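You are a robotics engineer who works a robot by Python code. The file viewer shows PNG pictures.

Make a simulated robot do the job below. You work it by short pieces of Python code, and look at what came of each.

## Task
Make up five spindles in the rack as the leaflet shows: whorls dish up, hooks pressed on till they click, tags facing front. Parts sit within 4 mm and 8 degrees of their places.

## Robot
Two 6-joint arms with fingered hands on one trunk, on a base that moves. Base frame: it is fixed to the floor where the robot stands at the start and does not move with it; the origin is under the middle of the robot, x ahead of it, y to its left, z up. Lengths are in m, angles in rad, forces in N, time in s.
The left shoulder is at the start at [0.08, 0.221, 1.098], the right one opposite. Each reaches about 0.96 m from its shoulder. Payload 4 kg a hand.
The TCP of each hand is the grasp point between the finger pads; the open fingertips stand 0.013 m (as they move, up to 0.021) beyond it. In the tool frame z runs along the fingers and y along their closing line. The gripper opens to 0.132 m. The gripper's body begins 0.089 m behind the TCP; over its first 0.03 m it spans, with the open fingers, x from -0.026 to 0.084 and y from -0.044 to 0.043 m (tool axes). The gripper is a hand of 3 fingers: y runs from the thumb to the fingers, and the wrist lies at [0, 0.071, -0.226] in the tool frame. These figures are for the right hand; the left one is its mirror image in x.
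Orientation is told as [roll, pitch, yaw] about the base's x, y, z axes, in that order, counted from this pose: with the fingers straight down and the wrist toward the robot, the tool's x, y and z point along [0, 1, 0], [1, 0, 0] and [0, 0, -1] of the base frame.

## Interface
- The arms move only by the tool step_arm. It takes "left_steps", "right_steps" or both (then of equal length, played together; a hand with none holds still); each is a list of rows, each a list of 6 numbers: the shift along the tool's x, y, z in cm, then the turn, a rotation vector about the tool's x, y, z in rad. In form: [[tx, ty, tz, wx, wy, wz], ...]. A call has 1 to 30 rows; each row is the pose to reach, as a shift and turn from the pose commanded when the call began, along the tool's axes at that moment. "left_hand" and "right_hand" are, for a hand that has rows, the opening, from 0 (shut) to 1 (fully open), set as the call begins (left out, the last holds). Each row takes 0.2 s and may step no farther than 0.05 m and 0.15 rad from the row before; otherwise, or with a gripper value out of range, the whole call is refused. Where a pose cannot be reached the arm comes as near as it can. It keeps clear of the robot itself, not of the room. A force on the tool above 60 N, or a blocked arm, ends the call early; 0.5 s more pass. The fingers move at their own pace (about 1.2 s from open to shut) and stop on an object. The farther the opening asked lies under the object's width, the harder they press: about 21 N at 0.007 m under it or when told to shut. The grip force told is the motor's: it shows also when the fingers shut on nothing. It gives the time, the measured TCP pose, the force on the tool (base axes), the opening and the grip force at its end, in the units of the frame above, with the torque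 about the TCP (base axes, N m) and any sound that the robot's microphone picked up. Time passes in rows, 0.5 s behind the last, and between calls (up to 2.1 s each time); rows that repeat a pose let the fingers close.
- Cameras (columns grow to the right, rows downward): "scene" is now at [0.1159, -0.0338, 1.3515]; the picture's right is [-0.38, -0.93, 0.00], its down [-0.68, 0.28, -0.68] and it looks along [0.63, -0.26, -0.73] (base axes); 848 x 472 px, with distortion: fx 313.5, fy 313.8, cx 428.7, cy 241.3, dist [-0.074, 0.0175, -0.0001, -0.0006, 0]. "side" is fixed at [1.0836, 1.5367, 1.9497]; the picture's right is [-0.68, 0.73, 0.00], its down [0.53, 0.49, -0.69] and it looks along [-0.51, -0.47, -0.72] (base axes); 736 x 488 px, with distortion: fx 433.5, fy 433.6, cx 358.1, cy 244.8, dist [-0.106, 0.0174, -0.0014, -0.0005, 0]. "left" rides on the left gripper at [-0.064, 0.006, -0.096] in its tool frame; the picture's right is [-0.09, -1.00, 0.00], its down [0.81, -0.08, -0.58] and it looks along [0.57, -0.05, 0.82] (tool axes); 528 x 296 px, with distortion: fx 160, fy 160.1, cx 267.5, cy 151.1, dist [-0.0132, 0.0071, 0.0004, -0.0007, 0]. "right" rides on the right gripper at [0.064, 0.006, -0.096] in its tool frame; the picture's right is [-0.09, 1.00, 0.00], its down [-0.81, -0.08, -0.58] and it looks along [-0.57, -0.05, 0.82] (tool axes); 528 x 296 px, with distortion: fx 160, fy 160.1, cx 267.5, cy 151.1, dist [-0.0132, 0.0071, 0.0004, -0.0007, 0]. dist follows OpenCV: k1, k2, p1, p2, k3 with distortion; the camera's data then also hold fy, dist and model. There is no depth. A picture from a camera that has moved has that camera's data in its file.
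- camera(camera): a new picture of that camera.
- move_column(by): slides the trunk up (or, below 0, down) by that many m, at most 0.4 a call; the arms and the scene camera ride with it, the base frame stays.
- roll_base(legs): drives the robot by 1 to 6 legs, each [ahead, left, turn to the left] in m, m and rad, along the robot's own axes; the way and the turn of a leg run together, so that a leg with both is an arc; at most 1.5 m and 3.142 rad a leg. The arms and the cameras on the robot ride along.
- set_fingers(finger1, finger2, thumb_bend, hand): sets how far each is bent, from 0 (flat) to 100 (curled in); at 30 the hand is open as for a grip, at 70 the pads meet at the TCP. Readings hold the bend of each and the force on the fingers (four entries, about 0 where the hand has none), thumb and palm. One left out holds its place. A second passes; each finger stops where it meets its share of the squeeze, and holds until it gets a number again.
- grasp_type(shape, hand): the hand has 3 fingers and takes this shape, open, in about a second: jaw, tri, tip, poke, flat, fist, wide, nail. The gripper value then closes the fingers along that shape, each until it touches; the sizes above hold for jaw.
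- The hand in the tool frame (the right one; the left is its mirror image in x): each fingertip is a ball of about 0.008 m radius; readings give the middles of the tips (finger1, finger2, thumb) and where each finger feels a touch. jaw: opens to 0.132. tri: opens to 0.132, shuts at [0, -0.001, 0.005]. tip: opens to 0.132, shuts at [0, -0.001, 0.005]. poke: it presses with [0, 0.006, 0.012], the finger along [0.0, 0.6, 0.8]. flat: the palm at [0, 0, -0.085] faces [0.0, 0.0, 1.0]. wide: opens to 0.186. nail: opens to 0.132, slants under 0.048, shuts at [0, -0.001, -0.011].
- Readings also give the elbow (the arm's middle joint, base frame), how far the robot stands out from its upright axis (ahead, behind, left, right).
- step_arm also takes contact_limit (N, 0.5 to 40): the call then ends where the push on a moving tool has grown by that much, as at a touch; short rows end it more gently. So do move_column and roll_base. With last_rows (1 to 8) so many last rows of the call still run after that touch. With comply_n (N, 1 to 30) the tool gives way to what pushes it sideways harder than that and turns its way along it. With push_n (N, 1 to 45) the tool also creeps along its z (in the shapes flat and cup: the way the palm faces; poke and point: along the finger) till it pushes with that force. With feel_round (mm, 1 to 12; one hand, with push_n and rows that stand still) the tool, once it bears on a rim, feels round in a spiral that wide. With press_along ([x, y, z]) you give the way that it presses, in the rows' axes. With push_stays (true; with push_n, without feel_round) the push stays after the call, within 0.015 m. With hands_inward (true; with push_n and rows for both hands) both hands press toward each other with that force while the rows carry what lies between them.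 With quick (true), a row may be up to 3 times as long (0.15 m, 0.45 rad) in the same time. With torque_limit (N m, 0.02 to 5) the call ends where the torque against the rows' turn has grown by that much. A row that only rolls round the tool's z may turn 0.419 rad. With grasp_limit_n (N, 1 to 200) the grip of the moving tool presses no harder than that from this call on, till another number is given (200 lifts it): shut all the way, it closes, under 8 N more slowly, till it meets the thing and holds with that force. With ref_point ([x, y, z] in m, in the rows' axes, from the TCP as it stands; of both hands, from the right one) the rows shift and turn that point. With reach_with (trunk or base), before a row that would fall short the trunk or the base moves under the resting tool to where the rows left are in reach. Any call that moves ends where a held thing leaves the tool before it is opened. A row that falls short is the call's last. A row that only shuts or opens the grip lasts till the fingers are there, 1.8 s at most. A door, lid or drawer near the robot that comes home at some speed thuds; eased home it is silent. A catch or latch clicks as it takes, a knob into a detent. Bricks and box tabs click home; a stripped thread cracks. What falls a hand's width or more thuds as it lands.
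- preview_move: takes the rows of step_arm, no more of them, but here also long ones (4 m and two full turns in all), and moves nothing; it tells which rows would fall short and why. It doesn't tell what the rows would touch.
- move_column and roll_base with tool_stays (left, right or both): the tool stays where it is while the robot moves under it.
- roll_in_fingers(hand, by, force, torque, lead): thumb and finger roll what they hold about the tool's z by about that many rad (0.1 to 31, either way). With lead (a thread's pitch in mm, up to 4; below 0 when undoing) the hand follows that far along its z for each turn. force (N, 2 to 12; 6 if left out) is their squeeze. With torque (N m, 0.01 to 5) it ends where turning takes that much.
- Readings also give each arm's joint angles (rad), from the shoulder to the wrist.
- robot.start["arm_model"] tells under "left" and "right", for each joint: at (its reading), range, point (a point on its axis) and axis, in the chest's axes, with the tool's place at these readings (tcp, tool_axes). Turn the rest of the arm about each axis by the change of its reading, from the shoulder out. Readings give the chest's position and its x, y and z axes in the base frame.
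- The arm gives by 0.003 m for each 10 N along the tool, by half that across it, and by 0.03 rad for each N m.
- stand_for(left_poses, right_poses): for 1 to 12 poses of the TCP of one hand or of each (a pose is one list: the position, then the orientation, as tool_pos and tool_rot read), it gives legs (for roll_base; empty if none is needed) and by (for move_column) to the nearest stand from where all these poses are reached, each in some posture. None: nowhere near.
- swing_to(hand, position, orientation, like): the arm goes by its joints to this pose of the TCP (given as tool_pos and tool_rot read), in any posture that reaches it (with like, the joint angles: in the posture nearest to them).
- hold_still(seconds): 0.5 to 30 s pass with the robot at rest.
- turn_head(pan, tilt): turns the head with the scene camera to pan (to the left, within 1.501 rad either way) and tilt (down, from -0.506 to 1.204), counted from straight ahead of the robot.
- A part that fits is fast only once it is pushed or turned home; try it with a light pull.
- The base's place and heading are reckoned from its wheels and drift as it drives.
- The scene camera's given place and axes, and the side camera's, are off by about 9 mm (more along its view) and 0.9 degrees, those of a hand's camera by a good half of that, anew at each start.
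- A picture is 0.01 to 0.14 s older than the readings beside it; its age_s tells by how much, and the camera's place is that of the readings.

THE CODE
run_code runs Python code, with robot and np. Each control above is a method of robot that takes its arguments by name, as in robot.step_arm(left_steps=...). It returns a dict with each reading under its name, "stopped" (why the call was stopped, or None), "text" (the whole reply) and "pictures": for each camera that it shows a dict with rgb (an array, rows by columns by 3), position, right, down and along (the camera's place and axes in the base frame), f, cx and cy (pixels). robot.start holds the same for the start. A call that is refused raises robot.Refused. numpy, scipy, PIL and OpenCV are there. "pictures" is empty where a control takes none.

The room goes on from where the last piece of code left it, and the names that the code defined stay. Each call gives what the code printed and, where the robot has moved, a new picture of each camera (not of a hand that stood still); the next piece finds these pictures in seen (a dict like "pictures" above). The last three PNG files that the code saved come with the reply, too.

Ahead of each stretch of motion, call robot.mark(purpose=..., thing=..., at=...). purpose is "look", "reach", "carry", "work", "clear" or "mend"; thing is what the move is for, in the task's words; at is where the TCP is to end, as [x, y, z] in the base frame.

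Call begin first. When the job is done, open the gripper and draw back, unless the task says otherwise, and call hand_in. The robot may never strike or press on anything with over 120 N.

Request:
begin()

```text
The code runs in /workdir/runs/start0.
clock: 0.0
left_tool_pos: [0.6883, 0.4425, 0.5067]
left_tool_rot: [0.185, -0.465, -0.043]
left_force: [-0.2, 0.3, -0.3]
left_wrist_torque: [0.02, 0.02, 0.0]
left_finger_gap: 0.132
left_grip_force: 0.1
left_shape: jaw
left_bend: [30.0, 30.0, 30.0]
left_finger forces: [0.0, 0.0, 0.0, 0.1, 0.1, 0.0]
left_fingertips: [[-0.0118, 0.0742, 0.0048], [0.0121, 0.0742, 0.005], [0.0003, -0.0748, 0.0041]]
left_joint angles: [0.311, 0.677, 0.0, 0.738, -0.215, -1.59, -0.237]
left_elbow: [0.3324, 0.301, 0.8306]
right_tool_pos: [0.2263, -0.3469, 1.1451]
right_tool_rot: [0.001, 0.001, 0.0]
right_force: [0.2, -0.5, -0.4]
right_wrist_torque: [-0.02, 0.0, 0.0]
right_finger_gap: 0.1317
right_grip_force: 0.2
right_shape: jaw
right_bend: [30.0, 30.0, 30.0]
right_finger forces: [0.0, 0.1, 0.0, 0.0, 0.0, 0.0]
right_fingertips: [[0.0121, 0.0737, 0.0051], [-0.0117, 0.0743, 0.0052], [-0.0009, -0.0744, 0.0039]]
right_joint angles: [0.527, 1.346, 0.0, 2.279, 0.365, 2.005, -0.26]
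right_elbow: [0.4041, -0.4091, 1.0507]
trunk travel left (down, up): [-0.35, 0.49]
robot x, y, heading: [0.001, 0.001, -0.0]
stands out: [0.769, 0.29, 0.464, 0.484]
chest position: [0.0031, 0.0009, 1.0973]
chest axes: [[1.0, 0.0, -0.0031], [0.0, 1.0, 0.0002], [0.0031, -0.0002, 1.0]]
head pan, tilt: [-0.389, 0.822]
at 0 s; pictures: scene, right, left, side
```

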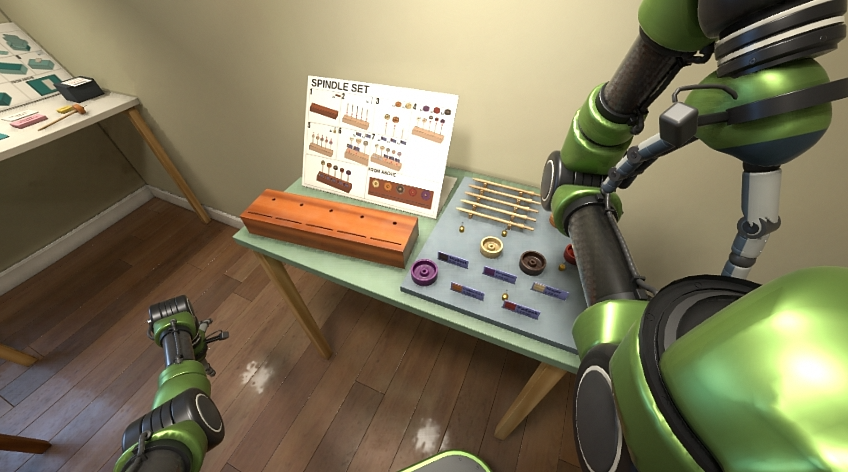

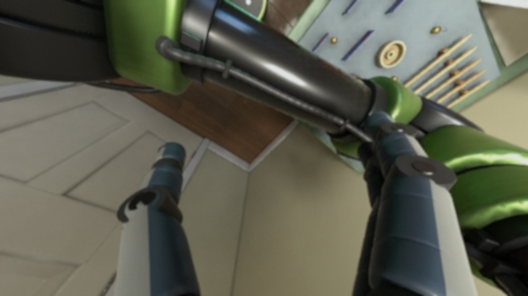

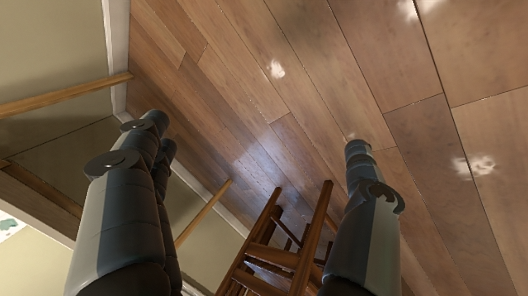

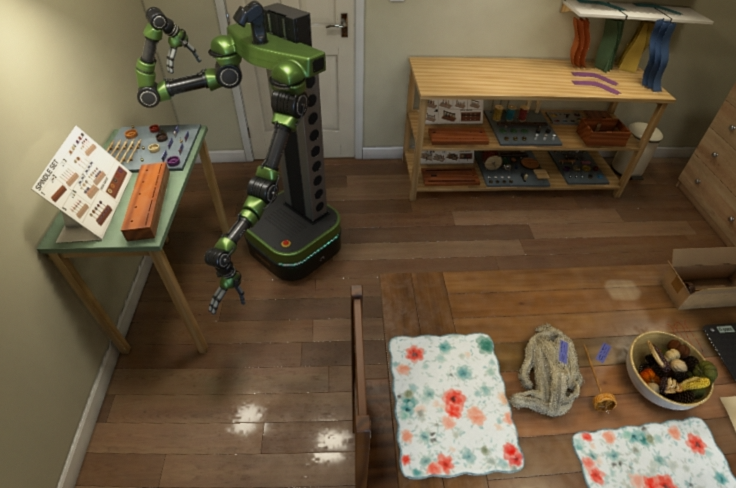

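```python
from PIL import Image
import cv2, json
st=robot.start
print([k for k in st.keys()])
pics=st['pictures']
for k,p in pics.items():
    print(k,{a:(b if a!='rgb' else b.shape) for a,b in p.items()})
def crop(p,box,s,name):
    im=Image.fromarray(p['rgb']).crop(box); im=im.resize((int(im.width*s),int(im.height*s)),Image.LANCZOS); im.save(name)
crop(pics['scene'],(290,65,470,225),7,'a.png')
crop(pics['scene'],(390,165,610,355),6,'b.png')
print(st['arm_model'])
```

```text
['stopped', 'text', 'clock', 'left_tool_pos', 'left_tool_rot', 'left_force', 'left_wrist_torque', 'left_finger_gap', 'left_grip_force', 'left_shape', 'left_bend', 'left_finger forces', 'left_fingertips', 'left_joint angles', 'left_elbow', 'right_tool_pos', 'right_tool_rot', 'right_force', 'right_wrist_torque', 'right_finger_gap', 'right_grip_force', 'right_shape', 'right_bend', 'right_finger forces', 'right_fingertips', 'right_joint angles', 'right_elbow', 'trunk travel left (down, up)', 'robot x, y, heading', 'stands out', 'chest position', 'chest axes', 'head pan, tilt', 'pictures', 'arm_model']
scene {'position': array([ 0.1159, -0.0338,  1.3515]), 'right': array([-0.3799, -0.925 ,  0.001 ]), 'down': array([-0.6794,  0.2782, -0.679 ]), 'along': array([ 0.6278, -0.2586, -0.7341]), 'f': 313.5, 'cx': 428.7, 'cy': 241.3, 'fy': 313.8, 'dist': array([-0.074 ,  0.0175, -0.0001, -0.0006,  0.    ]), 'model': 'radial', 'age_s': 0.123, 'rgb': (472, 848, 3)}
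right {'position': array([ 0.2343, -0.2812,  1.2427]), 'right': array([ 0.9957, -0.0928, -0.0028]), 'down': array([-0.0742, -0.8141,  0.576 ]), 'along': array([-0.0558, -0.5734, -0.8174]), 'f': 160.0, 'cx': 267.5, 'cy': 151.1, 'fy': 160.1, 'dist': array([-0.0132,  0.0071,  0.0004, -0.0007,  0.    ]), 'model': 'radial', 'age_s': 0.1, 'rgb': (296, 528, 3)}
left {'position': array([0.6537, 0.3627, 0.5859]), 'right': array([-0.8848, -0.0522, -0.463 ]), 'down': array([-0.359 ,  0.7098,  0.606 ]), 'along': array([ 0.297 ,  0.7024, -0.6469]), 'f': 160.0, 'cx': 267.5, 'cy': 151.1, 'fy': 160.1, 'dist': array([-0.0132,  0.0071,  0.0004, -0.0007,  0.    ]), 'model': 'radial', 'age_s': 0.111, 'rgb': (296, 528, 3)}
side {'position': array([1.0836, 1.5367, 1.9497]), 'right': array([-0.6814,  0.732 ,  0.    ]), 'down': array([ 0.5283,  0.4918, -0.6922]), 'along': array([-0.5066, -0.4716, -0.7217]), 'f': 433.5, 'cx': 358.1, 'cy': 244.8, 'fy': 433.6, 'dist': array([-0.106 ,  0.0174, -0.0014, -0.0005,  0.    ]), 'model': 'radial', 'age_s': 0.121, 'rgb': (488, 736, 3)}
{'left': {'at': [0.31015, 0.67701, 0.0, 0.7388, -0.21468, -1.58982, -0.23667], 'range': [[-1.8675, 1.8675], [-1.15192, 2.16421], [0.0, 0.0], [0.03491, 2.56563], [-2.86234, 2.86234], [-2.00713, 2.00713], [-3.00197, 3.00197]], 'point': [[0.0763, 0.221, 0.1039], [0.0766, 0.221, 0.0003], [0.144, 0.2425, -0.0871], [0.3293, 0.3017, -0.2674], [0.4269, 0.3329, -0.3215], [0.6458, 0.403, -0.3567], [0.6302, 0.4136, -0.4241]], 'axis': [[-0.0031, 0.0002, 1.0], [0.3052, -0.9523, 0.0011], [0.0, 0.0, 0.0], [0.3052, -0.9523, 0.0011], [-0.9414, -0.3015, 0.1514], [0.2676, -0.9405, -0.2095], [0.2233, -0.151, 0.963]], 'slides': [False, False, False, False, False, False, False], 'tcp': [0.6856, 0.4428, -0.5863], 'tool_axes': [[-0.0403, 0.9857, 0.1639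], [0.8896, -0.0393, 0.455], [0.4549, 0.1641, -0.8753]]}, 'right': {'at': [0.52691, 1.34635, 0.0, 2.27853, 0.3646, 2.00521, -0.2597], 'range': [[-1.8675, 1.8675], [-1.15192, 2.16421], [0.0, 0.0], [0.03491, 2.56563], [-2.86234, 2.86234], [-2.00713, 2.00713], [-3.00197, 3.00197]], 'point': [[0.0763, -0.2206, 0.104], [0.0766, -0.2206, 0.0004], [0.1715, -0.2758, -0.0243], [0.4001, -0.4087, -0.045], [0.3848, -0.4, 0.0695], [0.2908, -0.3456, 0.2751], [0.246, -0.3457, 0.2213]], 'axis': [[0.0031, -0.0002, -1.0], [-0.5028, -0.8644, -0.0014], [0.0, 0.0, 0.0], [-0.5028, -0.8644, -0.0014], [-0.4044, 0.2338, 0.8842], [-0.1973, -0.9663, 0.1653], [-0.6399, -0.0008, -0.7684]], 'slides': [False, False, False, False, False, False, False], 'tcp': [0.2209, -0.3459, 0.0492], 'tool_axes': [[0.0, 1.0, -0.001], [1.0, 0.0, 0.0037], [0.0037, -0.001, -1.0]]}}
at 0 s; pictures: a.png, b.png
```

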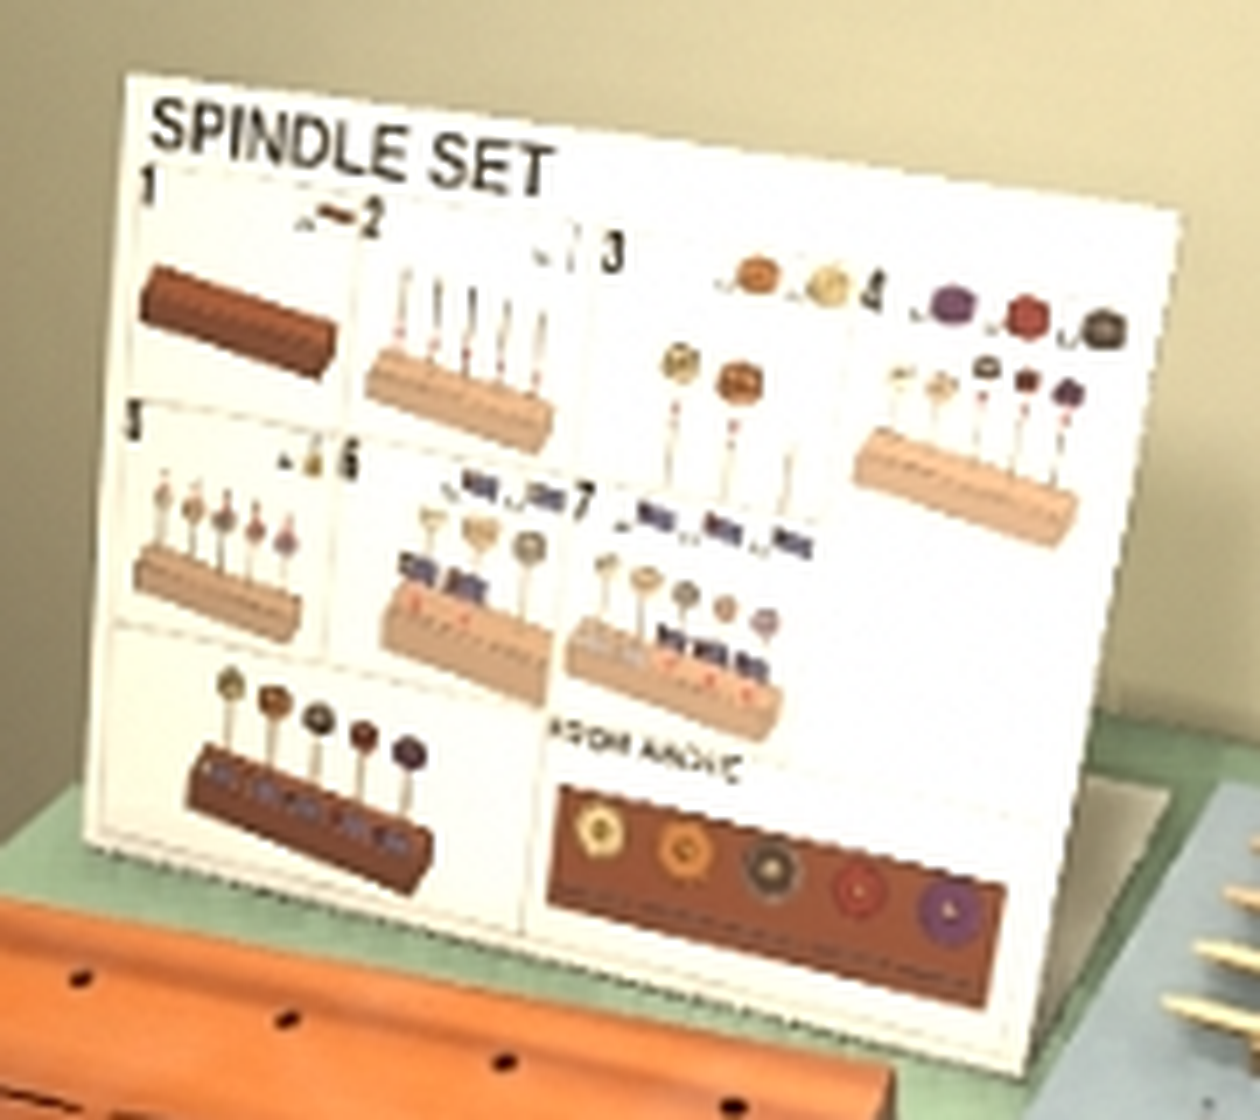

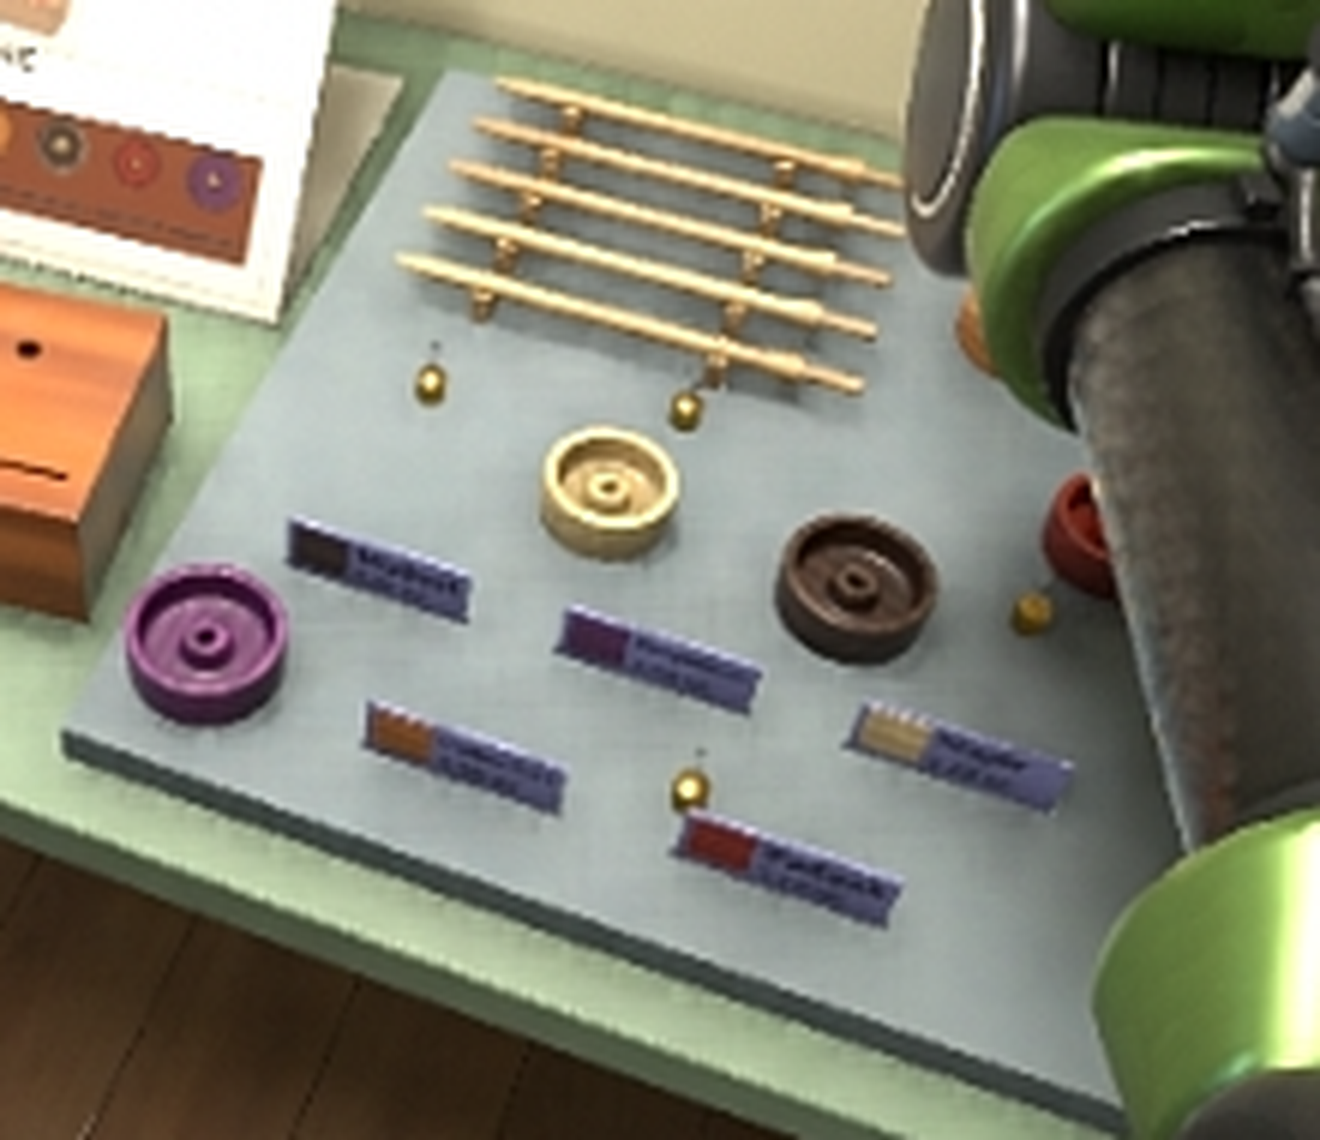

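```python
from scipy.spatial.transform import Rotation as Rot
from scipy.optimize import least_squares
np.set_printoptions(precision=4,suppress=True,linewidth=150)
def Kd(p): return np.array([[p['f'],0,p['cx']],[0,p.get('fy',p['f']),p['cy']],[0,0,1.]]),np.array(p['dist'],float)
def Rc(p):
    R=np.stack([p['right'],p['down'],p['along']],1); u,s,vt=np.linalg.svd(R); return u@vt
def ray(p,uv):
    K,d=Kd(p); x=cv2.undistortPointsIter(np.array(uv,float).reshape(-1,1,2),K,d,None,None,(3,50,1e-10)).reshape(-1,2)
    v=np.c_[x,np.ones(len(x))]@Rc(p).T
    v/=np.linalg.norm(v,axis=1)[:,None]
    return v[0] if np.ndim(uv)==1 else v
def proj(p,X):
    K,d=Kd(p); Y=(np.array(X,float).reshape(-1,3)-p['position'])@Rc(p)
    uv=cv2.projectPoints(Y,np.zeros(3),np.zeros(3),K,d)[0].reshape(-1,2)
    return uv[0] if np.ndim(X)==1 else uv
def onz(p,uv,z):
    v=ray(p,uv); t=(z-p['position'][2])/v[...,2]; return p['position']+v*np.expand_dims(t,-1)
def tri(obs):
    A=np.zeros((3,3));b=np.zeros(3)
    for p,uv in obs:
        v=ray(p,uv);M=np.eye(3)-np.outer(v,v);A+=M;b+=M@p['position']
    X=np.linalg.solve(A,b); return X,[np.round(proj(p,X)-uv,1) for p,uv in obs]
from PIL import ImageDraw
def zoom(p,box,s,name,pts=None,grid=10,lines=None,gamma=1.0):
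    a=p['rgb'] if isinstance(p,dict) else p
    if gamma!=1: a=(255*(a/255.)**gamma).astype(np.uint8)
    im=Image.fromarray(a).crop(box); im=im.resize((int(im.width*s),int(im.height*s)),Image.BICUBIC)
    d=ImageDraw.Draw(im)
    f=lambda u,v:((u+.5-box[0])*s,(v+.5-box[1])*s)
    if grid:
        for u in range((box[0]//grid+1)*grid,box[2],grid):
            x=f(u,0)[0]; d.line([(x,0),(x,8)],fill='cyan'); d.text((x+2,8),str(u),fill='cyan')
        for v in range((box[1]//grid+1)*grid,box[3],grid):
            y=f(0,v)[1]; d.line([(0,y),(8,y)],fill='cyan'); d.text((10,y-5),str(v),fill='cyan')
    if pts is not None:
        for q in np.array(pts).reshape(-1,2):
            x,y=f(*q); d.line([(x-4,y),(x+4,y)],fill='lime'); d.line([(x,y-4),(x,y+4)],fill='lime')
    if lines is not None:
        for L in lines: d.line([f(*q) for q in L],fill='red')
    if name: im.save(name)
    return im
S0=pics['scene']; D0=pics['side']
zoom(D0,(20,110,220,270),6,'a.png')
zoom(S0,(225,165,445,295),6,'b.png')
```

```text
at 0 s; pictures: a.png, b.png
```

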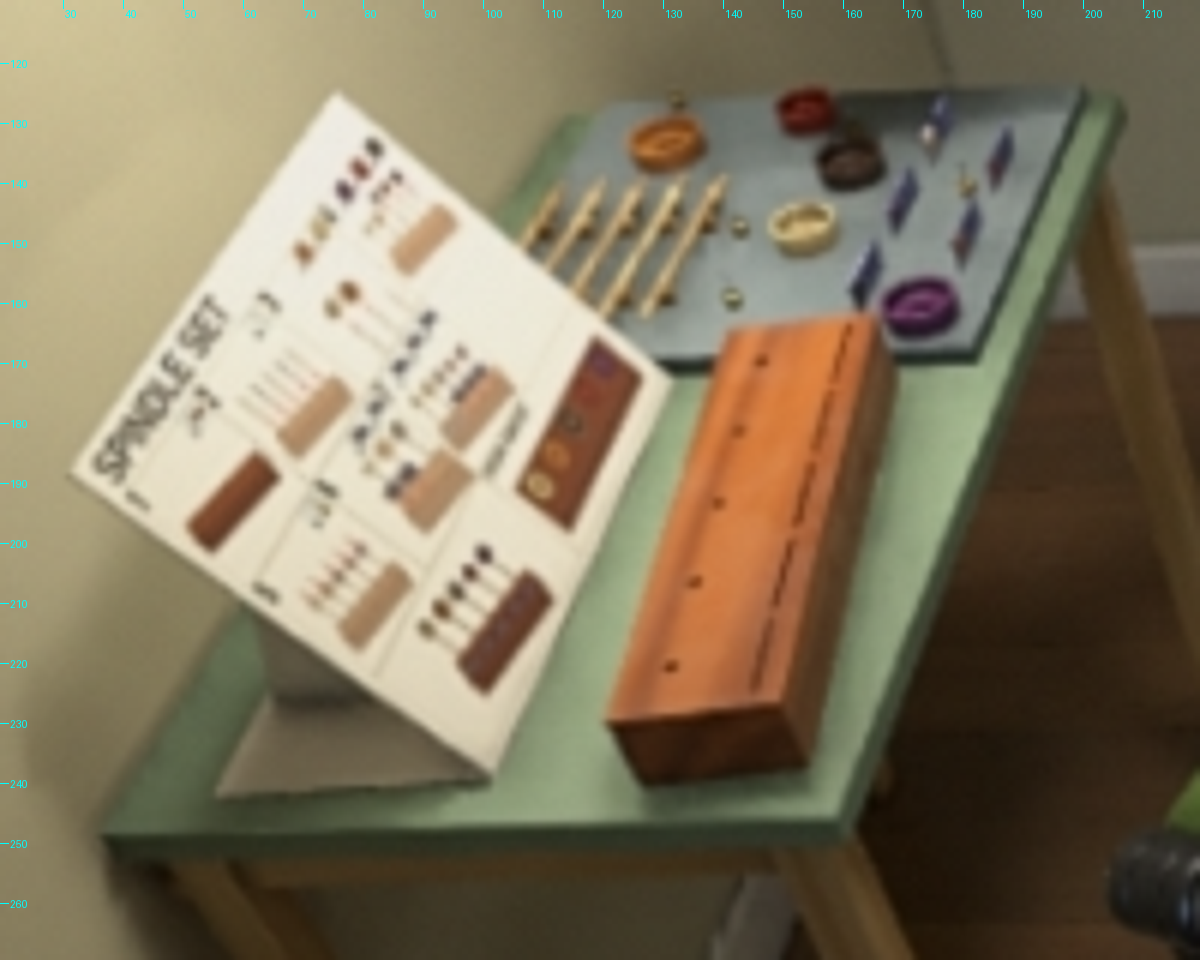

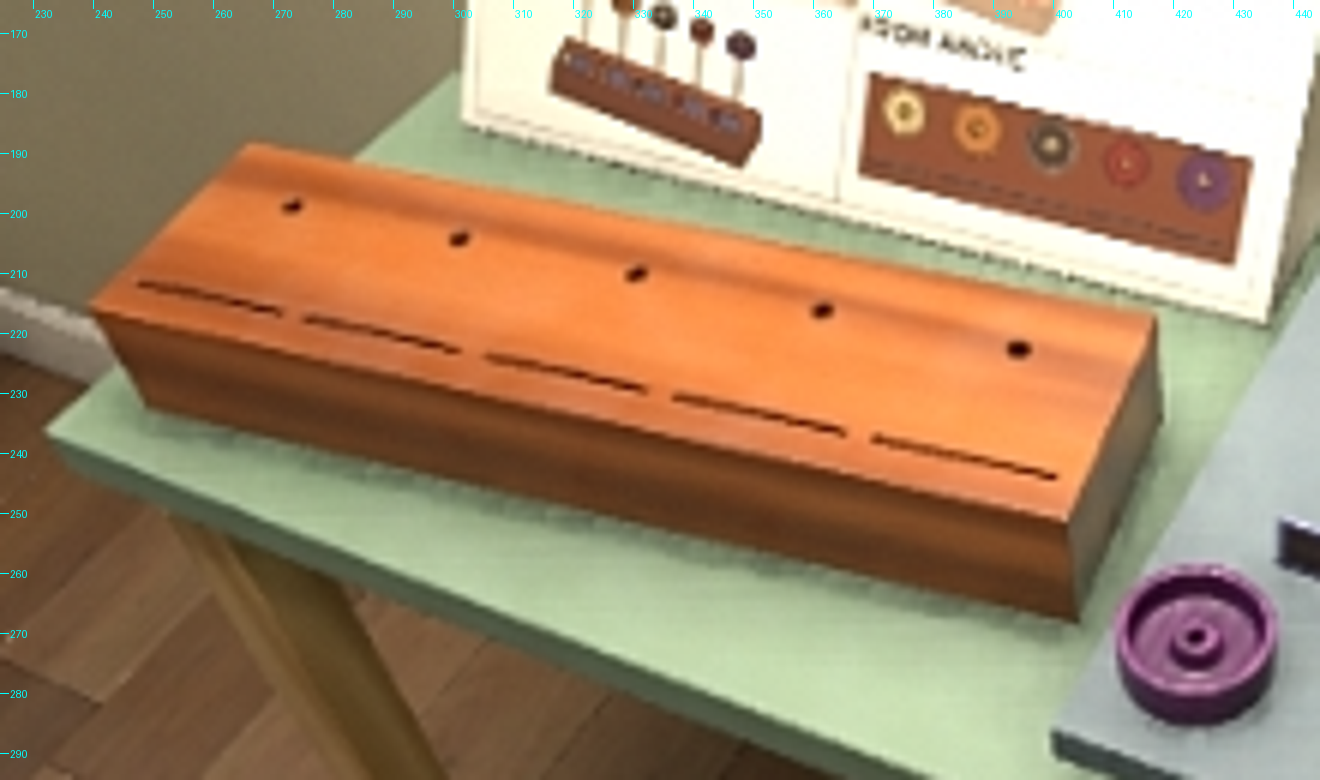

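```python
def zs(x,y): return (225+x/6-.5,165+y/6-.5)
def zd(x,y): return (20+x/6-.5,110+y/6-.5)
def zb(x,y): return (390+x/6-.5,165+y/6-.5)
def za(x,y): return (290+x/7-.5,65+y/7-.5)
pairs={'h1':(zs(292,207),zd(671,666)),'h2':(zs(459,239),zd(695,582)),'h3':(zs(637,274),zd(718,503)),'h4':(zs(822,310),zd(740,430)),'h5':(zs(1018,349),zd(761,361)),
'rFL':(zs(90,305),zd(780,703)),'rBL':(zs(250,143),zd(608,722)),'rFR':(zs(1070,522),zd(872,314)),'rBR':(zs(1157,316),zd(727,328)),'rFLb':(zs(147,405),zd(808,765)),
'tFL':(zs(47,430),zd(843,820)),'matFL':(zs(1052,732),zd(977,352)),'lfBL':(zs(462,122),zd(490,776)),'lfBR':(zs(1268,324),zd(673,375)),'lfTL':(za(127,74),zd(70,474)),'lfTR':(za(1182,213),zd(337,92)),
'purple':(zb(206,634),zd(921,300)),'cream':(zb(609,482),zd(803,220)),'brown':(zb(855,578),zd(850,155)),'hook1':(zb(430,385),zd(732,297)),'hook2':(zb(686,410),zd(740,227)),'hook3':(zb(690,790),zd(966,185)),
'sh1L':(zb(398,260),zd(645,315)),'sh1R':(zb(862,385),zd(723,178))}
for k,(a,b) in pairs.items():
    X,e=tri([(S0,a),(D0,b)]); print(k,X,e)
```

```text
h1 [0.8131 0.0993 0.8574] [array([-0.6,  1.6]), array([-1.1, -0.5])]
h2 [0.7634 0.0358 0.8584] [array([-0.6,  1.6]), array([-1. , -0.5])]
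h3 [ 0.7135 -0.0281  0.8591] [array([-0.5,  1.4]), array([-0.8, -0.4])]
h4 [ 0.6641 -0.0909  0.86  ] [array([-0.5,  1.4]), array([-0.8, -0.4])]
h5 [ 0.6144 -0.154   0.8607] [array([-0.5,  1.3]), array([-0.7, -0.4])]
rFL [0.7812 0.1808 0.8561] [array([-1. ,  2.4]), array([-1.6, -0.6])]
rBL [0.8659 0.1148 0.8566] [array([-0.7,  1.9]), array([-1.4, -0.6])]
rFR [ 0.5283 -0.145   0.8591] [array([-0.4,  1. ]), array([-0.5, -0.2])]
rBR [ 0.6121 -0.2093  0.8615] [array([-0.3,  0.9]), array([-0.4, -0.3])]
rFLb [0.7813 0.1807 0.8005] [array([-0.8,  2. ]), array([-1.4, -0.5])]
tFL [0.7897 0.2269 0.7906] [array([-1.5,  3.4]), array([-2.4, -0.7])]
matFL [ 0.4761 -0.1159  0.8118] [array([-1. ,  2.9]), array([-1.4, -0.5])]
lfBL [0.932  0.032  0.7993] [array([-0.4,  1.1]), array([-0.8, -0.4])]
lfBR [ 0.646  -0.2711  0.8068] [array([-0.2,  0.6]), array([-0.3, -0.2])]
lfTL [ 1.0384 -0.0676  1.0587] [array([-0.1,  0.3]), array([-0.2, -0.2])]
lfTR [ 0.7557 -0.3697  1.0626] [array([-0. ,  0.1]), array([-0. , -0.1])]
purple [ 0.4818 -0.1723  0.8351] [array([-0.7,  2. ]), array([-0.9, -0.4])]
cream [ 0.4906 -0.3362  0.8385] [array([-0.3,  0.8]), array([-0.4, -0.2])]
brown [ 0.4173 -0.3942  0.8387] [array([-0.3,  0.8]), array([-0.4, -0.2])]
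hook1 [ 0.5735 -0.305   0.8239] [array([-0.3,  0.8]), array([-0.4, -0.3])]
hook2 [ 0.5226 -0.3919  0.8241] [array([-0.3,  0.9]), array([-0.4, -0.3])]
hook3 [ 0.3692 -0.2989  0.8271] [array([-0.4,  1.2]), array([-0.5, -0.2])]
sh1L [ 0.6357 -0.3201  0.8338] [array([-0.3,  0.8]), array([-0.4, -0.3])]
sh1R [ 0.5016 -0.4582  0.832 ] [array([-0.4,  1. ]), array([-0.4, -0.3])]
at 0 s; pictures: none, as the robot has not moved
```

```python
AM=st['arm_model']
R0=np.array([[0,1,0],[1,0,0],[0,0,-1.]]).T
def rpy2R(r): return Rot.from_euler('xyz',r).as_matrix()@R0
def R2rpy(R): return Rot.from_matrix(R@R0.T).as_euler('xyz')
print(rpy2R(st['left_tool_rot']).T, AM['left']['tool_axes'])
def fk(side,q,allp=False):
    m=AM[side]; R=np.eye(3); t=np.zeros(3); P=[]
    for i in range(7):
        p=np.array(m['point'][i]); a=np.array(m['axis'][i]); P.append(R@p+t)
        if np.linalg.norm(a)<.5: continue
        Ri=Rot.from_rotvec(a/np.linalg.norm(a)*(q[i]-m['at'][i])).as_matrix()
        t=t+R@(p-Ri@p); R=R@Ri
    T=R@np.array(m['tcp'])+t; RT=R@np.array(m['tool_axes']).T
    return (T,RT,np.array(P)) if allp else (T,RT)
def ik(side,p,R,q0,chest,Rch=np.eye(3)):
    pc=Rch.T@(p-chest); Rr=Rch.T@R; idx=[0,1,3,4,5,6]
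    rg=np.array(AM[side]['range'])[idx]
    def f(x):
        q=np.zeros(7); q[idx]=x; T,RT=fk(side,q)
        return np.r_[T-pc,0.3*Rot.from_matrix(RT@Rr.T).as_rotvec()]
    x0=np.clip(np.array(q0)[idx],rg[:,0]+1e-3,rg[:,1]-1e-3)
    s=least_squares(f,x0,bounds=(rg[:,0],rg[:,1]),max_nfev=60)
    q=np.zeros(7); q[idx]=s.x
    P=fk(side,q,True)[2]@Rch.T+chest
    return q,np.linalg.norm(s.fun),P
for nm,uv in [('legFL',(328,358)),('legFR',(498,437)),('othertable leg',(208,222)),('leg2',(38,362)),('chairleg',(48,445)),('basefront',(455,451))]:
    print(nm,onz(S0,uv,0 if nm!='basefront' else 0.25))
for nm,uv,z in [('chairtop',(357,290),0.9),('chairtop2',(363,430),0.9),('legFL',(203,352),0),('legFR',(226,236),0),('base',(290,281),0.02),('base',(338,250),0.02),('base',(247,245),0.02),('tableFR',(207,127),0.8),('tableBL',(37,249),0.8),('cherry',(131,131),0.84),('red',(154,126),0.84),('hookfar',(133,125),0.825)]:
    print(nm,onz(D0,uv,z))
for i,(a,b) in enumerate([((398,260),(862,385)),((426,212),(876,330)),((450,165),(890,278)),((475,122),(903,230)),((497,84),(905,181))]):
    A=onz(S0,zb(*a),.833);B=onz(S0,zb(*b),.833); print(i,A,B,np.linalg.norm(A-B),np.degrees(np.arctan2(*(A-B)[1::-1])))
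```

```text
[[-0.0402  0.9856  0.1644]
 [ 0.893  -0.0384  0.4484]
 [ 0.4483  0.1648 -0.8786]] [[-0.0403, 0.9857, 0.1639], [0.8896, -0.0393, 0.455], [0.4549, 0.1641, -0.8753]]
legFL [0.7905 0.1691 0.    ]
legFR [ 0.2356 -0.3695  0.    ]
othertable leg [1.9674 0.7424 0.    ]
leg2 [1.2529 1.4317 0.    ]
chairleg [0.8391 1.25   0.    ]
basefront [ 0.2311 -0.1684  0.25  ]
chairtop [0.489  0.9786 0.9   ]
chairtop2 [0.7924 1.282  0.9   ]
legFL [0.8133 0.2002 0.    ]
legFR [ 0.2356 -0.4106  0.    ]
base [0.2052 0.1861 0.02  ]
base [-0.1553  0.216   0.02  ]
base [ 0.2003 -0.2275  0.02  ]
tableFR [ 0.1929 -0.3456  0.8   ]
tableBL [ 1.1386 -0.1047  0.8   ]
cherry [ 0.5012 -0.5475  0.84  ]
red [ 0.3987 -0.4988  0.84  ]
hookfar [ 0.4589 -0.6238  0.825 ]
0 [ 0.639  -0.3227  0.833 ] [ 0.5033 -0.4603  0.833 ] 0.19330845968179777 45.40423263774059
1 [ 0.6626 -0.3474  0.833 ] [ 0.5276 -0.4844  0.833 ] 0.1923746713749114 45.41376269876511
2 [ 0.6876 -0.3715  0.833 ] [ 0.5517 -0.5088  0.833 ] 0.19312527640679833 45.303400220187015
3 [ 0.7112 -0.3962  0.833 ] [ 0.5753 -0.5327  0.833 ] 0.1926349586446411 45.15489331315137
4 [ 0.7331 -0.419   0.833 ] [ 0.6027 -0.5539  0.833 ] 0.18763587866413636 45.95495255840301
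at 0 s; pictures: none, as the robot has not moved
```

```python
def Rz(a): return Rot.from_euler('z',a).as_matrix()
def Rdown(h): # fingers down, thumb pointing toward heading h
    return rpy2R([0,0,h+np.pi])
def Rshake(h): # fingers point along heading h, tool x up
    z=np.array([np.cos(h),np.sin(h),0]); x=np.array([0,0,1.]); return np.stack([x,np.cross(z,x),z],1)
d=np.radians
keys={'sh1':([.571,-.391,.833],Rdown(d(-45))),'sh5':([.668,-.488,.833],Rdown(d(-45))),
'in1':([.813,.099,.92],Rshake(d(-10))),'in5':([.614,-.154,.92],Rshake(d(-25))),'in1up':([.813,.099,.99],Rshake(d(-10))),
'purple':([.482,-.172,.825],Rdown(d(-45))),'red':([.399,-.499,.825],Rdown(d(-60))),'farhook':([.459,-.624,.825],Rdown(d(-60))),
'top1':([.813,.099,1.05],Rdown(d(-38))),'top5':([.614,-.154,1.05],Rdown(d(-38))),
'tagfront':([.31,-.33,.83],Rdown(d(-45))),'slot1':([.76,.14,.87],Rdown(d(-38))),'slot5':([.562,-.113,.87],Rdown(d(-38)))}
Uv=np.array([.7071,-.7071,0]);Vv=np.array([.7071,.7071,0])
for U0,V0,hd,col in [(0.08,0.42,-45,.2),(0.10,0.42,-45,.28),(0.06,0.45,-45,.15)]:
    chest=U0*Uv+V0*Vv+[0,0,1.097+col]; Rch=Rz(d(hd)); print('stand',U0,V0,hd,col,chest)
    for k,(p,R) in keys.items():
        best=None
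        for q0 in [[0,.5,0,1.3,0,1,0],[0,.5,0,1.3,0,-1,0],[0,.5,0,1.3,1.5,1,-1.5],[0,.5,0,1.3,-1.5,1,1.5],[0,.5,0,1.3,1.5,-1,0],[0,.5,0,1.3,-1.5,-1,0]]:
            q,e,P=ik('right',np.array(p),R,q0,chest,Rch)
            if e<1e-3 or best is None:
                c=e*1e3+abs(q[4])+abs(q[6])
                if best is None or c<best[0]: best=(c,q,e,P)
        print('  %9s'%k,np.round(best[1],2),round(best[2],3),'elbow U,V,z',np.round([best[3][3]@Uv,best[3][3]@Vv,best[3][3][2]],2))
```

```text
stand 0.08 0.42 -45 0.2 [0.3535 0.2404 1.297 ]
        sh1 [ 0.24  0.25  0.    1.75 -2.86  1.32 -0.24] 0.037 elbow U,V,z [0.28 0.17 0.94]
        sh5 [ 0.19  0.63  0.    1.14 -2.86  1.09 -0.26] 0.04 elbow U,V,z [0.41 0.15 1.02]
        in1 [-0.9  -0.14  0.    1.82  1.33 -0.42  0.27] 0.0 elbow U,V,z [0.15 0.19 0.92]
        in5 [ 0.09 -0.49  0.    2.09  1.56 -1.14  0.03] 0.0 elbow U,V,z [0.01 0.21 0.95]
      in1up [-0.9  -0.12  0.    2.01  0.95 -0.51  0.69] 0.0 elbow U,V,z [0.15 0.19 0.92]
     purple [ 0.18 -0.37  0.    2.37 -2.86  1.31 -0.18] 0.054 elbow U,V,z [0.06 0.22 0.93]
        red [ 0.34  0.28  0.    1.66  2.86  1.23 -0.  ] 0.099 elbow U,V,z [0.29 0.15 0.95]
    farhook [0.36 0.73 0.   0.92 2.86 0.95 0.06] 0.092 elbow U,V,z [0.42 0.1  1.04]
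       top1 [-1.    0.7   0.    1.75  2.59  1.91  0.55] 0.0 elbow U,V,z [0.3  0.43 1.04]
       top5 [-0.1   0.34  0.    2.4  -2.86  2.01  0.14] 0.079 elbow U,V,z [0.32 0.22 0.96]
   tagfront [ 0.76 -0.12  0.    2.2   0.46 -1.54  2.5 ] 0.0 elbow U,V,z [0.15 0.2  0.92]
      slot1 [-1.11  0.34  0.    1.75 -0.57 -1.65 -2.33] 0.0 elbow U,V,z [0.23 0.34 0.96]
      slot5 [-0.07 -0.22  0.    2.39 -2.86  1.47 -0.03] 0.082 elbow U,V,z [0.11 0.2  0.92]
stand 0.1 0.42 -45 0.28 [0.3677 0.2263 1.377 ]
        sh1 [ 0.24  0.15  0.    1.64 -2.86  1.12 -0.3 ] 0.032 elbow U,V,z [0.27 0.18 1.01]
        sh5 [ 0.18  0.56  0.    1.03 -2.86  0.91 -0.3 ] 0.033 elbow U,V,z [0.41 0.16 1.08]
        in1 [-0.96 -0.15  0.    1.59  1.9  -0.38 -0.35] 0.0 elbow U,V,z [0.17 0.18 1.  ]
        in5 [ 0.1  -0.5   0.    1.86  1.67 -1.16 -0.24] 0.0 elbow U,V,z [0.03 0.21 1.03]
      in1up [-0.95 -0.17  0.    1.82  1.37 -0.36  0.22] 0.0 elbow U,V,z [0.16 0.18 1.  ]
     purple [ 0.16 -0.48  0.    2.2  -2.86  1.03 -0.24] 0.047 elbow U,V,z [0.04 0.22 1.03]
        red [0.36 0.19 0.   1.53 2.86 1.01 0.04] 0.096 elbow U,V,z [0.28 0.16 1.02]
    farhook [0.42 1.04 0.   0.03 2.86 0.41 0.12] 0.073 elbow U,V,z [0.49 0.06 1.22]
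       top1 [-1.04  0.54  0.    1.75 -0.55 -1.79 -2.49] 0.0 elbow U,V,z [0.29 0.39 1.08]
       top5 [-0.09  0.14  0.    2.41 -2.86  1.85  0.09] 0.082 elbow U,V,z [0.27 0.21 1.01]
   tagfront [ 0.81 -0.22  0.    2.05  0.5  -1.34  2.34] 0.0 elbow U,V,z [0.15 0.23 1.  ]
      slot1 [-1.15  0.26  0.    1.63 -0.58 -1.5  -2.19] 0.0 elbow U,V,z [0.23 0.32 1.02]
      slot5 [-0.08 -0.37  0.    2.26 -2.86  1.17 -0.1 ] 0.08 elbow U,V,z [0.08 0.19 1.01]
stand 0.06 0.45 -45 0.15 [0.3606 0.2758 1.247 ]
        sh1 [ 0.28  0.37  0.    1.74 -2.86  1.43 -0.25] 0.031 elbow U,V,z [0.3  0.18 0.91]
        sh5 [ 0.22  0.74  0.    1.1  -2.86  1.17 -0.27] 0.036 elbow U,V,z [0.41 0.17 1.  ]
        in1 [-0.8  -0.16  0.    1.98  1.15 -0.57  0.49] 0.0 elbow U,V,z [0.12 0.21 0.87]
        in5 [ 0.22 -0.43  0.    2.19  1.51 -1.27  0.21] 0.0 elbow U,V,z [0.02 0.26 0.89]
      in1up [-0.8  -0.11  0.    2.14  0.9  -0.68  0.8 ] 0.0 elbow U,V,z [0.14 0.23 0.87]
     purple [ 0.23 -0.22  0.    2.43 -2.86  1.52 -0.18] 0.044 elbow U,V,z [0.09 0.24 0.87]
        red [ 0.37  0.41  0.    1.62  2.86  1.33 -0.05] 0.107 elbow U,V,z [0.31 0.16 0.92]
    farhook [0.41 1.25 0.   0.03 2.86 0.63 0.09] 0.088 elbow U,V,z [0.47 0.08 1.16]
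       top1 [-0.94  0.78  0.    1.8   2.6   2.    0.44] 0.0 elbow U,V,z [0.31 0.46 1.01]
       top5 [-0.05  0.44  0.    2.37 -2.86  2.01  0.11] 0.079 elbow U,V,z [0.33 0.24 0.92]
   tagfront [ 0.78  0.04  0.    2.2   0.47 -1.69  2.55] 0.0 elbow U,V,z [0.17 0.19 0.87]
      slot1 [-1.05  0.37  0.    1.88 -0.55 -1.75 -2.46] 0.0 elbow U,V,z [0.22 0.38 0.91]
      slot5 [-0.01 -0.07  0.    2.45 -2.86  1.68 -0.03] 0.069 elbow U,V,z [0.15 0.23 0.87]
at 0 s; pictures: none, as the robot has not moved
```

```python
def zero_model(side):
    m=AM[side]; R=np.eye(3); t=np.zeros(3); P=[];A=[]
    for i in range(7):
        p=np.array(m['point'][i]); a=np.array(m['axis'][i]); P.append(R@p+t); A.append(R@a)
        if np.linalg.norm(a)<.5: continue
        Ri=Rot.from_rotvec(a/np.linalg.norm(a)*(0-m['at'][i])).as_matrix()
        t=t+R@(p-Ri@p); R=R@Ri
    return np.array(P),np.array(A),R@np.array(m['tcp'])+t,R@np.array(m['tool_axes']).T
for s in ['right','left']:
    P,A,T,RT=zero_model(s); print(s);print(P);print(A);print(T);print(RT); print('wrist in tool',RT.T@(P[5]-T),'j7 axis in tool',RT.T@A[6], 'j7 pt',RT.T@(P[6]-T))
```

```text
right
[[ 0.0763 -0.2206  0.104 ]
 [ 0.0766 -0.2206  0.0004]
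 [ 0.077  -0.2207 -0.1121]
 [ 0.1157 -0.2207 -0.3745]
 [ 0.0781 -0.2207 -0.4841]
 [ 0.0788 -0.2207 -0.7166]
 [ 0.0791 -0.2208 -0.7866]]
[[ 0.0031 -0.0002 -1.    ]
 [ 0.0001 -1.      0.0002]
 [ 0.      0.      0.    ]
 [ 0.0001 -1.      0.0002]
 [ 0.0031 -0.0002 -1.    ]
 [ 0.     -1.      0.0002]
 [ 0.003  -0.0002 -1.    ]]
[ 0.1704 -0.2208 -0.9347]
[[-0.      0.7641  0.6451]
 [ 1.      0.0001 -0.0001]
 [-0.0001  0.6451 -0.7641]]
wrist in tool [ 0.0001  0.0707 -0.2256] j7 axis in tool [-0.     -0.6427  0.766 ] j7 pt [ 0.      0.0257 -0.172 ]
left
[[ 0.0763  0.221   0.1039]
 [ 0.0766  0.221   0.0003]
 [ 0.077   0.221  -0.1121]
 [ 0.1157  0.221  -0.3745]
 [ 0.0781  0.2209 -0.4841]
 [ 0.0789  0.2209 -0.7167]
 [ 0.0792  0.2209 -0.7866]]
[[-0.0031  0.0002  1.    ]
 [-0.     -1.      0.0002]
 [ 0.      0.      0.    ]
 [-0.     -1.      0.0002]
 [-0.0032  0.0002  1.    ]
 [ 0.     -1.      0.0001]
 [-0.0033  0.0001  1.    ]]
[ 0.1705  0.2208 -0.9346]
[[ 0.0001  0.7639  0.6453]
 [ 1.      0.     -0.0002]
 [-0.0001  0.6453 -0.7639]]
wrist in tool [ 0.      0.0706 -0.2256] j7 axis in tool [-0.      0.6427 -0.7661] j7 pt [ 0.      0.0257 -0.172 ]
at 0 s; pictures: none, as the robot has not moved
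```

```python
def Ry(a): c,s=np.cos(a),np.sin(a); return np.array([[c,0,s],[0,1,0],[-s,0,c]])
def Rz(a): c,s=np.cos(a),np.sin(a); return np.array([[c,-s,0],[s,c,0],[0,0,1.]])
def Rx(a): c,s=np.cos(a),np.sin(a); return np.array([[1,0,0],[0,c,-s],[0,s,c]])
RT0=np.array([[0,1,0],[.766,0,.6428],[.6428,0,-.766]]).T
WT=np.array([0,.0707,-.2256]); L1=np.hypot(.038,.375);L2=np.hypot(.038,.3421);A1=np.arctan2(.038,.375);A2=np.arctan2(-.038,.3421)
RG=np.array(AM['right']['range'])
def aik(p,R,chest,hd,side='right'):
    sg=1 if side=='right' else -1
    Rch=Rz(hd); W=np.array(p)+R@WT; Sh=chest+Rch@np.array([.0766,-.2207*sg,0]); w=Rch.T@(W-Sh)
    h=np.arctan2(w[1],w[0]); r=np.hypot(w[0],w[1]); D=np.hypot(r,w[2])
    if D>L1+L2-1e-4 or D<0.1: return []
    el=np.arccos((D*D-L1*L1-L2*L2)/(2*L1*L2)); a=np.arctan2(r,-w[2]); b=np.arctan2(L2*np.sin(el),L1+L2*np.cos(el))
    q2=a-b-A1; q4=el+A1-A2
    E=Sh+Rch@Rz(h)@np.array([L1*np.sin(a-b),0,-L1*np.cos(a-b)])
    M=(Rch@Rz(h)@Ry(-(q2+q4))).T@R@RT0.T   # = Rz(a5) Ry(a6) Rz(a7)
    out=[]
    for s in (1,-1):
        a6=s*np.arccos(np.clip(M[2,2],-1,1)); a5=np.arctan2(s*M[1,2],s*M[0,2]); a7=np.arctan2(s*M[2,1],-s*M[2,0])
        q=np.array([-sg*h,q2,0,q4,-sg*a5,-a6,-sg*a7])
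        mg=np.minimum(q-RG[:,0],RG[:,1]-q); mg[2]=9; mg[3]=min(RG[3,1]-q4,q4-0.35)
        out.append(dict(q=q,margin=mg.min(),E=E,W=W,S=Sh))
    return out
for s in ('right','left'):
    print([ (o['q'],o['E']) for o in aik(st[s+'_tool_pos'],rpy2R(st[s+'_tool_rot']),np.array(st['chest position']),0,s)])
def UV(U,V,z): return U*Uv+V*Vv+np.array([0,0,z])
def lean(R,a): return R@Ry(a)
tasks={
'sh1':[(UV(.68,.135,.833),Rdown(d(-45)))],'sh5':[(UV(.818,.135,.833),Rdown(d(-45)))],'sh5up':[(UV(.78,.135,.90),Rdown(d(-45)))],
'in1':[(np.array([.813,.099,.92]),Rshake(d(h))) for h in (-38,-25,-10)],'in5':[(np.array([.614,-.154,.92]),Rshake(d(h))) for h in (-38,-25,-10)],
'purple':[(np.array([.482,-.172,.825]),Rdown(d(h))) for h in (0,20,45)],'cherry':[(np.array([.501,-.548,.825]),Rdown(d(h))) for h in (-20,0,20,45)],'farhook':[(np.array([.459,-.624,.825]),Rdown(d(h))) for h in (-45,-20,0,20,45)],
'top1':[(np.array([.813,.099,1.06]),Rdown(d(h))) for h in (0,20,52)],'top5':[(np.array([.614,-.154,1.06]),Rdown(d(h))) for h in (0,20,52)],
}
tagt={'tagA':[(np.array([.31,-.33,.83]),Rdown(d(-45)))],'tagB':[(np.array([.33,-.42,.83]),Rdown(d(-45)))],'tagC':[(np.array([.50,-.24,.83]),Rdown(d(-45)))],
'slot1':[(np.array([.76,.14,.87]),Rdown(d(-38)))],'slot5':[(np.array([.562,-.113,.87]),Rdown(d(-38)))]}
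def best(task,chest,hd):
    b=(-9,None)
    for p,R in task:
        for o in aik(p,R,chest,hd):
            if o['q'][5]<0 and o['q'][6]>-0.8 and o['margin']>b[0]: b=(o['margin'],o)
    return b
res=[]
for U0 in np.arange(0.0,0.17,0.02):
  for V0 in np.arange(0.3,0.75,0.03):
    for col in (0.15,0.2,0.25,0.3):
        ch=UV(U0,V0,1.097+col); m=[best(t,ch,d(-45))[0] for t in tasks.values()]
        res.append((min(m),U0,V0,col,np.round(m,2)))
res.sort(key=lambda r:-r[0])
for r in res[:14]: print(np.round(r[:4],3),r[4])
```

```text
[(array([ 0.5296,  1.3404,  0.    ,  2.2732, -2.7742, -2.0141,  2.8835]), array([ 0.4023, -0.4086,  1.0487])), (array([ 0.5296,  1.3404,  0.    ,  2.2732,  0.3674,  2.0141, -0.2581]), array([ 0.4023, -0.4086,  1.0487]))]
[(array([ 0.3072,  0.6898,  0.    ,  0.7101, -0.2153, -1.579 , -0.23  ]), array([0.3351, 0.3026, 0.8322])), (array([0.3072, 0.6898, 0.    , 0.7101, 2.9263, 1.579 , 2.9116]), array([0.3351, 0.3026, 0.8322]))]
[0.073 0.12  0.48  0.3  ] [0.18 0.14 0.11 0.86 0.56 0.45 0.58 0.14 0.16 0.07]
[0.061 0.14  0.48  0.3  ] [0.2  0.14 0.11 0.79 0.51 0.41 0.69 0.34 0.15 0.06]
[0.054 0.14  0.45  0.3  ] [0.12 0.08 0.05 0.73 0.59 0.39 0.77 0.5  0.2  0.07]
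[0.051 0.12  0.45  0.3  ] [0.11 0.08 0.05 0.82 0.64 0.43 0.68 0.36 0.2  0.1 ]
[0.048 0.1   0.45  0.3  ] [0.1  0.08 0.05 0.89 0.68 0.46 0.58 0.16 0.21 0.11]
[0.034 0.14  0.51  0.3  ] [0.27 0.21 0.17 0.77 0.54 0.44 0.57 0.08 0.11 0.03]
[0.015 0.16  0.45  0.3  ] [0.13 0.08 0.06 0.59 0.54 0.39 0.73 0.61 0.19 0.02]
[0.005 0.16  0.48  0.3  ] [0.21 0.15 0.12 0.67 0.47 0.38 0.73 0.48 0.15 0.01]
[0.005 0.16  0.51  0.3  ] [0.29 0.22 0.18 0.74 0.5  0.41 0.68 0.3  0.11 0.  ]
[-0.007  0.14   0.42   0.3  ] [ 0.04  0.01 -0.01  0.65  0.57  0.42  0.77  0.59  0.24  0.09]
[-0.009  0.12   0.42   0.3  ] [ 0.03  0.01 -0.01  0.76  0.62  0.46  0.77  0.5   0.25  0.12]
[-0.011  0.1    0.42   0.3  ] [ 0.03  0.01 -0.01  0.83  0.67  0.47  0.67  0.36  0.26  0.14]
[-0.013  0.08   0.42   0.3  ] [ 0.02  0.01 -0.01  0.89  0.72  0.49  0.55  0.14  0.27  0.15]
[-0.021  0.08   0.45   0.25 ] [ 0.07  0.05  0.03  0.84  0.64  0.37  0.64  0.28  0.12 -0.02]
at 0 s; pictures: none, as the robot has not moved
```

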